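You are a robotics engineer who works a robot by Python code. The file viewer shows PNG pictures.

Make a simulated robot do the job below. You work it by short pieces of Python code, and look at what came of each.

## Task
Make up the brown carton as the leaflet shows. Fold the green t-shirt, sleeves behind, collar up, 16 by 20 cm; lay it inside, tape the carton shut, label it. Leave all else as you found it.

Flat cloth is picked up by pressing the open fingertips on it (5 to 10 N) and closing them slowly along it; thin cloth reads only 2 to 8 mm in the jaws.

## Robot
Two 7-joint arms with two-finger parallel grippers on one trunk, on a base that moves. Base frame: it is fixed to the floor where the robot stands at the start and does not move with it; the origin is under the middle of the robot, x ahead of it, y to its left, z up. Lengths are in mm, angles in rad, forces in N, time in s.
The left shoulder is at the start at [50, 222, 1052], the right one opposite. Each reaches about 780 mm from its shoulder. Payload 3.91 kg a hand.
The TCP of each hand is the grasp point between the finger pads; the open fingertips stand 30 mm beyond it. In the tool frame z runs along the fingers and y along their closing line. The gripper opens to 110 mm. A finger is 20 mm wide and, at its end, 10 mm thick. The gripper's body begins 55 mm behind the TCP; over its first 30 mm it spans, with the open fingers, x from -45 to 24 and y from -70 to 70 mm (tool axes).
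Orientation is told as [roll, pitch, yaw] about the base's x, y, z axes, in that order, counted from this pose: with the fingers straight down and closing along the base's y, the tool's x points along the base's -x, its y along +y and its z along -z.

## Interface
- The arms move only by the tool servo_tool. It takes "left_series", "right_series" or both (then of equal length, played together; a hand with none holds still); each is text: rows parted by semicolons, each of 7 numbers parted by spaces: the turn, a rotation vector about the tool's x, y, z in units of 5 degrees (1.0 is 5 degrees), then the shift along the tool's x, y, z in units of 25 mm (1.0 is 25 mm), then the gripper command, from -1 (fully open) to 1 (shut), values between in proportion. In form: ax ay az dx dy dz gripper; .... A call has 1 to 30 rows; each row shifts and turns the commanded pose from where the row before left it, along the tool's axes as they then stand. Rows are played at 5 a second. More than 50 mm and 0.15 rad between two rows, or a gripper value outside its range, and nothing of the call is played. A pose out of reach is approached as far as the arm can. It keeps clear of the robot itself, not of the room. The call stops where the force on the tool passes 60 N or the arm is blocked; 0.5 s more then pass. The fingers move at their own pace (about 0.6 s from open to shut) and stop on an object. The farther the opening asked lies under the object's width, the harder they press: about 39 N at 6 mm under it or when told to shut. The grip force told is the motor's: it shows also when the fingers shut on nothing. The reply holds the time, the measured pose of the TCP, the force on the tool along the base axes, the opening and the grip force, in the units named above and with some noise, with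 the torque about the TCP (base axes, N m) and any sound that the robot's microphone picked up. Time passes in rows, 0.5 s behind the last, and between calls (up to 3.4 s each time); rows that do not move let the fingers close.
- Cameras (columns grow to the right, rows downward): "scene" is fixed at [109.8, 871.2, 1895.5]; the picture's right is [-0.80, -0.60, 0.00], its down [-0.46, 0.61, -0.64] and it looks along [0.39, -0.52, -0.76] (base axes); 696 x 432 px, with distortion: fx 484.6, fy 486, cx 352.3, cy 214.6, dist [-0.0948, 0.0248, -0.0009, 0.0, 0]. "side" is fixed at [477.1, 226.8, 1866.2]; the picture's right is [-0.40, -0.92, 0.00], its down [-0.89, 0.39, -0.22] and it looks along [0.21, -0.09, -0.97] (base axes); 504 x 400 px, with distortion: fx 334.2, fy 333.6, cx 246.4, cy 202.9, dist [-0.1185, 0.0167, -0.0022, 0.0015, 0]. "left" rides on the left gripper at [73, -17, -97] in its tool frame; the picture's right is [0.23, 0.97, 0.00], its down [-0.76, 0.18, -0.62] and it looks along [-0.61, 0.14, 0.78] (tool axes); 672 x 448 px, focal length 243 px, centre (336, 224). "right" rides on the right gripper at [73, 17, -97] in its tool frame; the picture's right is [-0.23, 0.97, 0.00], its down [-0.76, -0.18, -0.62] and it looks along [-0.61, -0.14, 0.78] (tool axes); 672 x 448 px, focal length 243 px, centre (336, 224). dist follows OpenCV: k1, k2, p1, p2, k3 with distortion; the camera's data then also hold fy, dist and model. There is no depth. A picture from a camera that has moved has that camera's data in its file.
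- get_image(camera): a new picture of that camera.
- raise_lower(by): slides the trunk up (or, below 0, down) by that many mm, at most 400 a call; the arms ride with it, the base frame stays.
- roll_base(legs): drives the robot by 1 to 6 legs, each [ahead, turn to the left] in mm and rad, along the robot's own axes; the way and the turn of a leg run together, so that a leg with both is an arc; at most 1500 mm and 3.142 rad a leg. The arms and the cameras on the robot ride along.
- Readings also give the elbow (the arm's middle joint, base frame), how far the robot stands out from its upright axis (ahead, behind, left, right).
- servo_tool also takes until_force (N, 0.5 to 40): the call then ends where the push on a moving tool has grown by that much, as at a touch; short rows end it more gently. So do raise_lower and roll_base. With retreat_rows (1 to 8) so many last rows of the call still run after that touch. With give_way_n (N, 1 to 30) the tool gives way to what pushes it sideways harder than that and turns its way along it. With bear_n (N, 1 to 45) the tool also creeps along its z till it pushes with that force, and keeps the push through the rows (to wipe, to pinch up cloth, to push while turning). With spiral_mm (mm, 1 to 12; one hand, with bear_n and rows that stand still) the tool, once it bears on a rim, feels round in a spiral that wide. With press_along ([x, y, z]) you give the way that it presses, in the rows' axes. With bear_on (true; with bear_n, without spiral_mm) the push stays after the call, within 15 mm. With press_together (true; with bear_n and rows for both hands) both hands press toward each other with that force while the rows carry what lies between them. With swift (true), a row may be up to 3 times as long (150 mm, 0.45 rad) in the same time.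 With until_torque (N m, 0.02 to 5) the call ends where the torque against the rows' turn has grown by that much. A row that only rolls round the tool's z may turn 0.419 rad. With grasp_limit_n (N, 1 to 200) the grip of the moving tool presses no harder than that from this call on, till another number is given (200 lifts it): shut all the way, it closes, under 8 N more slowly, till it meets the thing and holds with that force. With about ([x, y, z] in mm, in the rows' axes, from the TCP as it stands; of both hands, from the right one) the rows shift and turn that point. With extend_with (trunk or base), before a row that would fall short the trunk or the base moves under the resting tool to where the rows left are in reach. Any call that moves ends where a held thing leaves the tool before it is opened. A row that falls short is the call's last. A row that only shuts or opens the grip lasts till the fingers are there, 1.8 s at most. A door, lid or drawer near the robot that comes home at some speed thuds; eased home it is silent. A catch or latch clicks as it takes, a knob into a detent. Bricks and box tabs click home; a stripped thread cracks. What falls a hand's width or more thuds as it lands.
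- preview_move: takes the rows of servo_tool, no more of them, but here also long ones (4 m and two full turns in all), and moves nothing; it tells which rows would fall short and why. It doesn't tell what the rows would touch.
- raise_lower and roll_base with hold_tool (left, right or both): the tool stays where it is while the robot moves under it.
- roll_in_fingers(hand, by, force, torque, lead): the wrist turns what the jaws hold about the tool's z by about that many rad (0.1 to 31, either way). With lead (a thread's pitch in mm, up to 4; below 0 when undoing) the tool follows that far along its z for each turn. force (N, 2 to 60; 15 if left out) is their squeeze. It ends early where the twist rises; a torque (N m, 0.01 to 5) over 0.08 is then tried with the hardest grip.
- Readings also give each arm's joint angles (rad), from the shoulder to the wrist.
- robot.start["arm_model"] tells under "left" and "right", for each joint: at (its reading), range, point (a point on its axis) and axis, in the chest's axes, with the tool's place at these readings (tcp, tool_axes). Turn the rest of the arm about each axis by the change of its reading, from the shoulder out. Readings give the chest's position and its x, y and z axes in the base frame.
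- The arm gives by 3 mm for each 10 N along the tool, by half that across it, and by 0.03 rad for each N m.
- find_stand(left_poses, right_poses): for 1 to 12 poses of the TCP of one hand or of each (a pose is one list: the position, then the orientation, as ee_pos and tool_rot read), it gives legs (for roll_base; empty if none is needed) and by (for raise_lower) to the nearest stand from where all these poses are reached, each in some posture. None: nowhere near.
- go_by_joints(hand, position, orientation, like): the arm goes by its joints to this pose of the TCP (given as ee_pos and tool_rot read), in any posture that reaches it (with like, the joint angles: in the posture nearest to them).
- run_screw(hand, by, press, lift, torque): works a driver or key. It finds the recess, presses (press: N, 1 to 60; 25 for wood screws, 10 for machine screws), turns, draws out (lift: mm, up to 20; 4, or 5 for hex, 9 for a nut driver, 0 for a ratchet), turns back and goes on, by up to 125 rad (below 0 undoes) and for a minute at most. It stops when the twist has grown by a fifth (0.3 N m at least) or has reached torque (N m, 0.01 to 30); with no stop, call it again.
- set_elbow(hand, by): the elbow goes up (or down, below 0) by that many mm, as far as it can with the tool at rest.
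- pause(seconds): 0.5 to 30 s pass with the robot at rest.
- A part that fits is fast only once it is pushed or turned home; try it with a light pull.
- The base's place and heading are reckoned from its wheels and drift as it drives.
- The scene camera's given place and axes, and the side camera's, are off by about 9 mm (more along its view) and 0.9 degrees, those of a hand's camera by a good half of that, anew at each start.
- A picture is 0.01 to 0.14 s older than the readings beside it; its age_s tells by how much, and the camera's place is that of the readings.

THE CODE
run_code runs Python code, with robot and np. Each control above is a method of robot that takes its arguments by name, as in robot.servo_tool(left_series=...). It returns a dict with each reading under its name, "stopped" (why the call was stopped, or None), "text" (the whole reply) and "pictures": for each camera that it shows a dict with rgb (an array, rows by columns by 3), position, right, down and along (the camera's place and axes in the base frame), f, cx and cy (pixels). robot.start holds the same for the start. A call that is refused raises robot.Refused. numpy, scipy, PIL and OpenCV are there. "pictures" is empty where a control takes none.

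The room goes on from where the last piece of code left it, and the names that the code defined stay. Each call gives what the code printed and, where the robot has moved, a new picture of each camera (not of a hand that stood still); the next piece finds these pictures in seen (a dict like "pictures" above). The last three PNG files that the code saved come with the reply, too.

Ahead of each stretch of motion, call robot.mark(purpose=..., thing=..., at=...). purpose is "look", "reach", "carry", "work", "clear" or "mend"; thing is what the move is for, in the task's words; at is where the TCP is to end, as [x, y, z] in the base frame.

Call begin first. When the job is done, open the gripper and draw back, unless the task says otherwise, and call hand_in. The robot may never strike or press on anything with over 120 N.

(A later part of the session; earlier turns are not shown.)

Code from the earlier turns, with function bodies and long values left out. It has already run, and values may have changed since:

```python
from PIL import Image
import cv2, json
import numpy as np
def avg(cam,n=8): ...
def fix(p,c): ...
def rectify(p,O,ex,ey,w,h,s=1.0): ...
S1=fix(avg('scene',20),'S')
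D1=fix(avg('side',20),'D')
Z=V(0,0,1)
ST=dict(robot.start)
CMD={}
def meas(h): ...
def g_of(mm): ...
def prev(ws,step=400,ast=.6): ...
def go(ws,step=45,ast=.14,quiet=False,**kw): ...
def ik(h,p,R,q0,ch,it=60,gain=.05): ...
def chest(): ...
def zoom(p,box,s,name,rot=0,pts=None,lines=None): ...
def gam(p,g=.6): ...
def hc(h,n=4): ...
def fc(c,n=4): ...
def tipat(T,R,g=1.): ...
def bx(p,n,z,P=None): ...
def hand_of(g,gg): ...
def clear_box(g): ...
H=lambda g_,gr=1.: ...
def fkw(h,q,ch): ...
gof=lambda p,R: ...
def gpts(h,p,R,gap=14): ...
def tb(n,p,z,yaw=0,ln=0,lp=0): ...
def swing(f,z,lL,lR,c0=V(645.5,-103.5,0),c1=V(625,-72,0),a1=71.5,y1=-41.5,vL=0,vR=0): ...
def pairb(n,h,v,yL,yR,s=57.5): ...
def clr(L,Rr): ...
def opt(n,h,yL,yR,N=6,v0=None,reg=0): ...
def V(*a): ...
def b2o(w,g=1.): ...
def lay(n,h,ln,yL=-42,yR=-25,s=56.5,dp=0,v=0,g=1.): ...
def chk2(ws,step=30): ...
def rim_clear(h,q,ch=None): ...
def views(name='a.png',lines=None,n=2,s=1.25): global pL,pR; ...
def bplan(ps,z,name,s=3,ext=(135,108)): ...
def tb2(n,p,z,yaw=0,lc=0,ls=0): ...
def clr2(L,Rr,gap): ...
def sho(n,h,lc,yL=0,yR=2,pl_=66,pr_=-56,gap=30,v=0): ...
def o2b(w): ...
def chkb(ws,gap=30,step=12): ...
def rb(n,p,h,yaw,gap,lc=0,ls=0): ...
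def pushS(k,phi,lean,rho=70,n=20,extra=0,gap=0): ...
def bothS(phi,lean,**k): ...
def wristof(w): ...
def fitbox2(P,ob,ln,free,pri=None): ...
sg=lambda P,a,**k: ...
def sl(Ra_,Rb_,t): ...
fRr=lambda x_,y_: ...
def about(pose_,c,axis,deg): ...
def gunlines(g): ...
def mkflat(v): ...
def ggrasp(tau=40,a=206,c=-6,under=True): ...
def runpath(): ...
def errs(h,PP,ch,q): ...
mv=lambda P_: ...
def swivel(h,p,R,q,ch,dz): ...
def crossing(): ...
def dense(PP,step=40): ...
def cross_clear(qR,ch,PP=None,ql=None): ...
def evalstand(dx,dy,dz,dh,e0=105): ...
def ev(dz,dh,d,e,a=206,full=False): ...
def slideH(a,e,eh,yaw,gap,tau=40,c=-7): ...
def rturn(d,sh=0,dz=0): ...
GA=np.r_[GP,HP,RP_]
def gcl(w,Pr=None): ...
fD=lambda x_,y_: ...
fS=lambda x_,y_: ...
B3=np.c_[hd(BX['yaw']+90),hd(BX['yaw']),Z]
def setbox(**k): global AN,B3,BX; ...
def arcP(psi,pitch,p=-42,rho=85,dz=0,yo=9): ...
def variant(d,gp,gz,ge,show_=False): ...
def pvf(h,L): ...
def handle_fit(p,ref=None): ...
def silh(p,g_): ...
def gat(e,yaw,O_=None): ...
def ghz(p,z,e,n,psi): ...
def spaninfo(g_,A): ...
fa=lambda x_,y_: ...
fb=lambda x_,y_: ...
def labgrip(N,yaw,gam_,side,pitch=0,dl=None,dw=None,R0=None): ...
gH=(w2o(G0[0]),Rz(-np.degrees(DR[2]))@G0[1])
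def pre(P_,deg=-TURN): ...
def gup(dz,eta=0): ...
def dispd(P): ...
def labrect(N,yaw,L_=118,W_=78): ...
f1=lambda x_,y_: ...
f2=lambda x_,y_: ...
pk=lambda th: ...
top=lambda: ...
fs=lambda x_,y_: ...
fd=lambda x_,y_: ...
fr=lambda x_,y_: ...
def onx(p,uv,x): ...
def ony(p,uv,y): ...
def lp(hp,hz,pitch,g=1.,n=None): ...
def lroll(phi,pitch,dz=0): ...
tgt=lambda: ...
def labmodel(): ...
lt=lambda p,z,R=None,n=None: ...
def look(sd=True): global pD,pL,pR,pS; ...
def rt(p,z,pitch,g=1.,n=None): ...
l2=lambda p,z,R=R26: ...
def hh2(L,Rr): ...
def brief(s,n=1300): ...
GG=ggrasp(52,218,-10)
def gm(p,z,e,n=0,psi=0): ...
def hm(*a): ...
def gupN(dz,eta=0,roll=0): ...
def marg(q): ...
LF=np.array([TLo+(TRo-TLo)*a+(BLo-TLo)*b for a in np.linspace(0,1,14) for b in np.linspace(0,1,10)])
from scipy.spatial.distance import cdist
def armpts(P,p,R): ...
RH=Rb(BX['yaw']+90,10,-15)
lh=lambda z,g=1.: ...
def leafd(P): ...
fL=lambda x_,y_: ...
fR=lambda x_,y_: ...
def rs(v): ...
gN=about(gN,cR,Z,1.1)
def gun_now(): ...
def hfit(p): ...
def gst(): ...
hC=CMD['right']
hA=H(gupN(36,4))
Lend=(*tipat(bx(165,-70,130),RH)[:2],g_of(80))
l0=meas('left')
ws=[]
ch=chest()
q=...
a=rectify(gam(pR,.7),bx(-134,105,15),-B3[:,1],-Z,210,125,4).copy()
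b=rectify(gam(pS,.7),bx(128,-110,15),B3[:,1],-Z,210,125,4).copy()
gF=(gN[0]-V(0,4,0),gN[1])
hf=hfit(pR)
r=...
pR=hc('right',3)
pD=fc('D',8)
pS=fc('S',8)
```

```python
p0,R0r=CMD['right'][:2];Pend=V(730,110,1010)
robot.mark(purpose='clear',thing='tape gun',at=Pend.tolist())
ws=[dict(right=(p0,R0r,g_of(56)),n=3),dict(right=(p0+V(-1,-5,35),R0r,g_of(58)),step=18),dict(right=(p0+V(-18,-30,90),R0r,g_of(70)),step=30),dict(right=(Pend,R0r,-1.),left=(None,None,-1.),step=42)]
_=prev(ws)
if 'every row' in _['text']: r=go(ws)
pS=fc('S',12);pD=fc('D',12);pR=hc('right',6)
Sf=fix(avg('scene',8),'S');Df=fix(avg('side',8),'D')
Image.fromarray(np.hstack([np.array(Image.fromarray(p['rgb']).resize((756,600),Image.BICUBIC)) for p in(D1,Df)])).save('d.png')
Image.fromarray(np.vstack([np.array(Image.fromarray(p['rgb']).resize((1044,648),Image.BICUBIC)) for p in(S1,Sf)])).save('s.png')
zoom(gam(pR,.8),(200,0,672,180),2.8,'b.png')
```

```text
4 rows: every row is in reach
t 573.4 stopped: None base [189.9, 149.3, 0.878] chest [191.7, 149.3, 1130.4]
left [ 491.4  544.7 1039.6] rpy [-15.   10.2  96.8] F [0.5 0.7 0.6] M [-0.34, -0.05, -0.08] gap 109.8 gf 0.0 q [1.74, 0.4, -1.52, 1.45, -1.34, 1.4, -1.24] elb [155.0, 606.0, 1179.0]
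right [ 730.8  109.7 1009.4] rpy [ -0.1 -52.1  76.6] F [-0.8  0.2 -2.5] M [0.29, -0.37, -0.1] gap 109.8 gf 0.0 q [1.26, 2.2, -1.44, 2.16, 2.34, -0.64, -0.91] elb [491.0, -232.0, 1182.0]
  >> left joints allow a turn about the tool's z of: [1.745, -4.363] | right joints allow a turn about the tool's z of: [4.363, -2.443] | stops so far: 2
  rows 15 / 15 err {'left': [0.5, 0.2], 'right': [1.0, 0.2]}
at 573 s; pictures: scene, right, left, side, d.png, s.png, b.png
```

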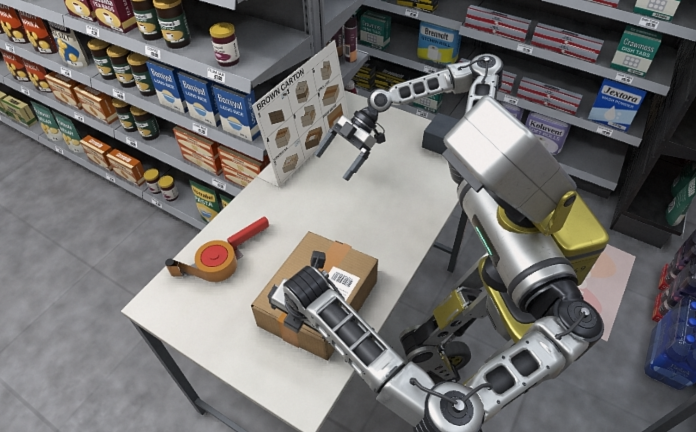

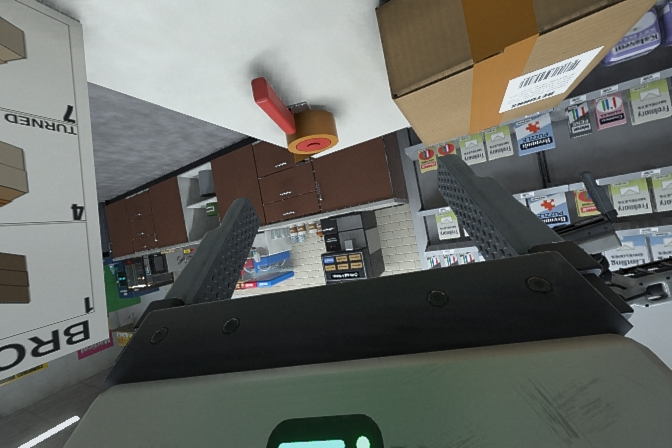

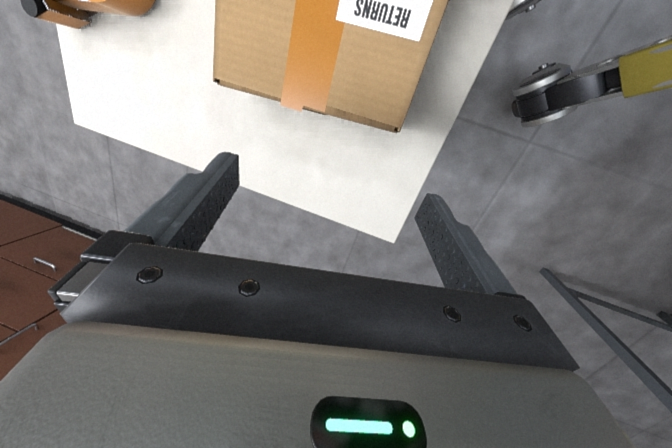

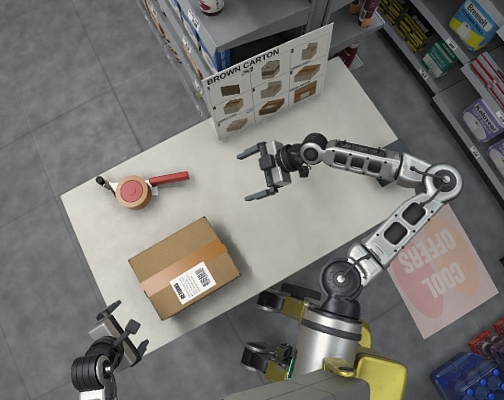

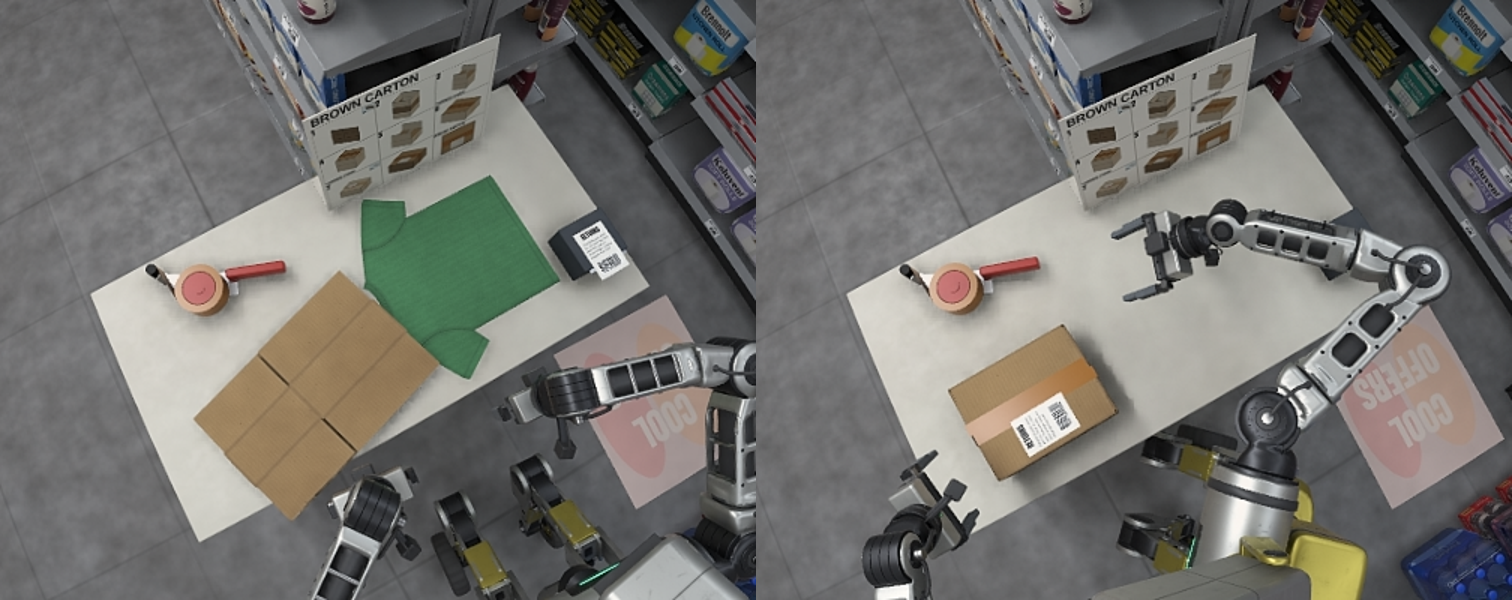

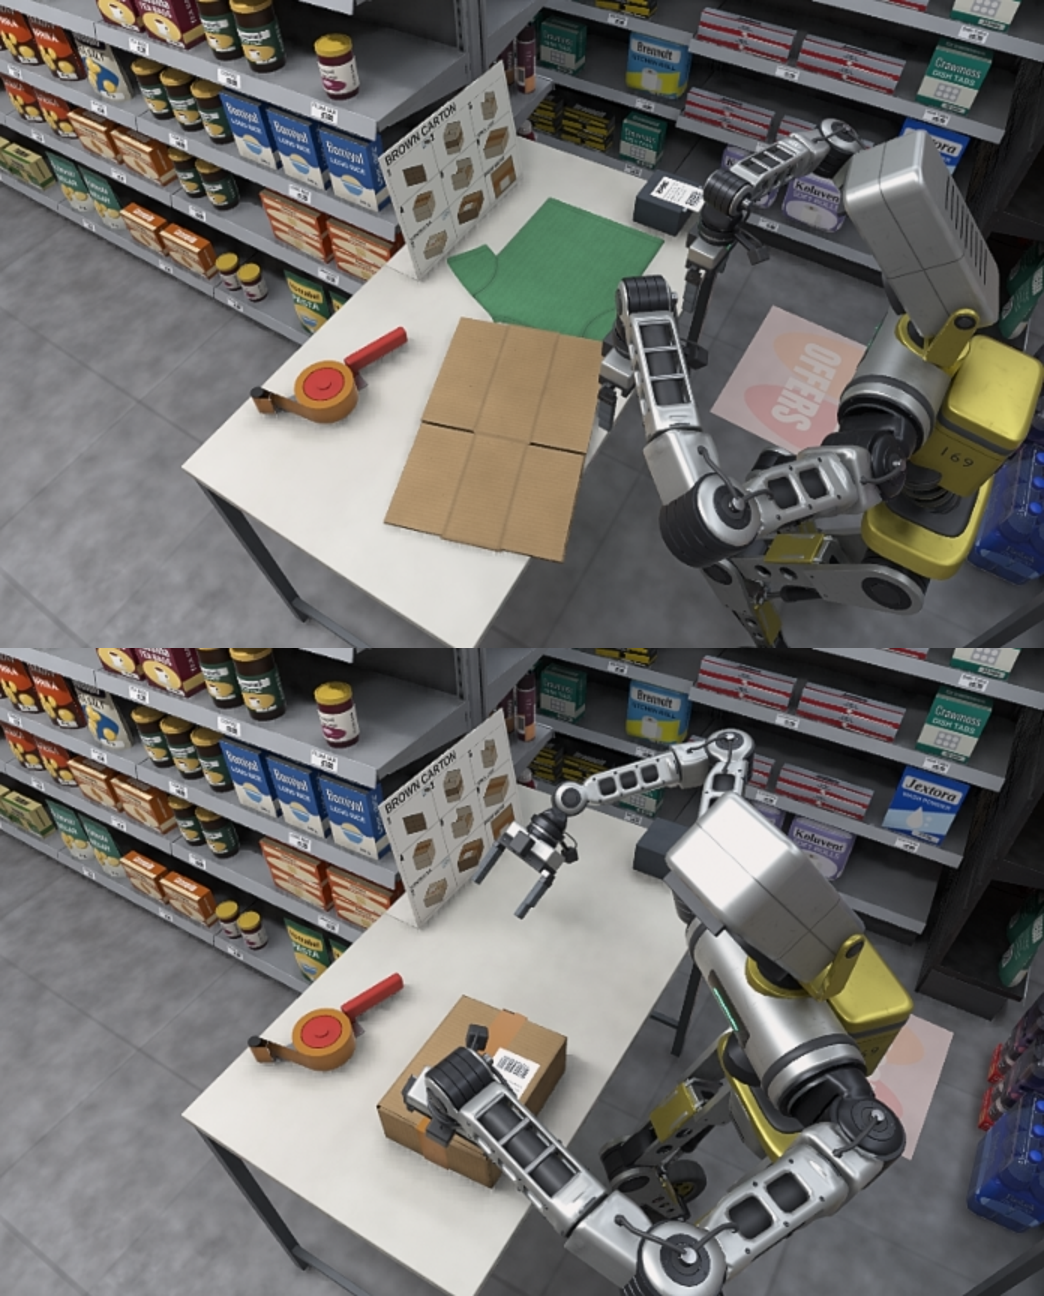

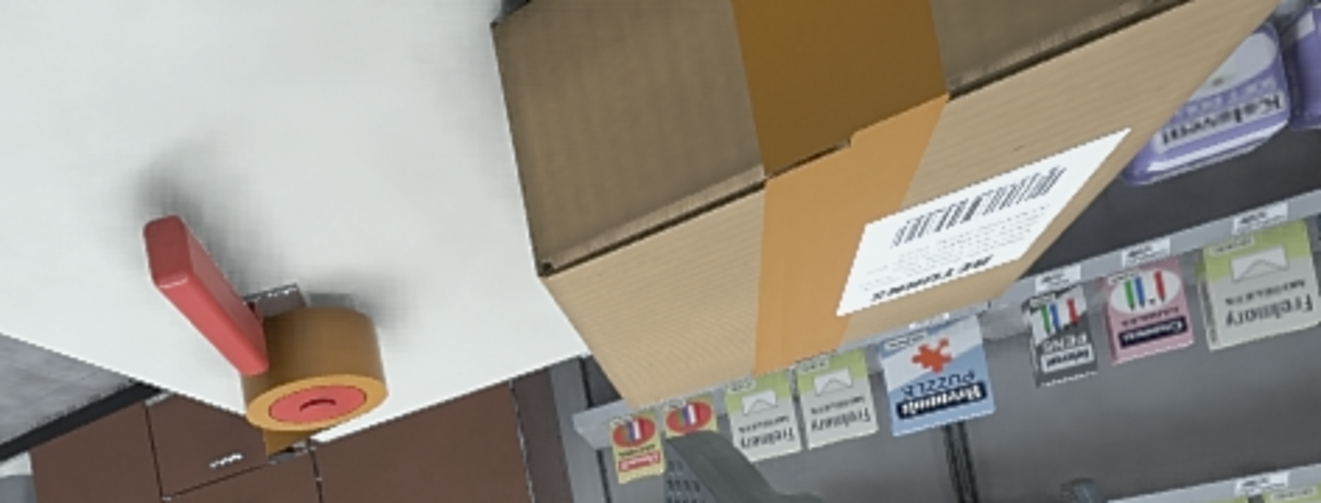

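Request:
hand_in()

```text
Handed in.
```

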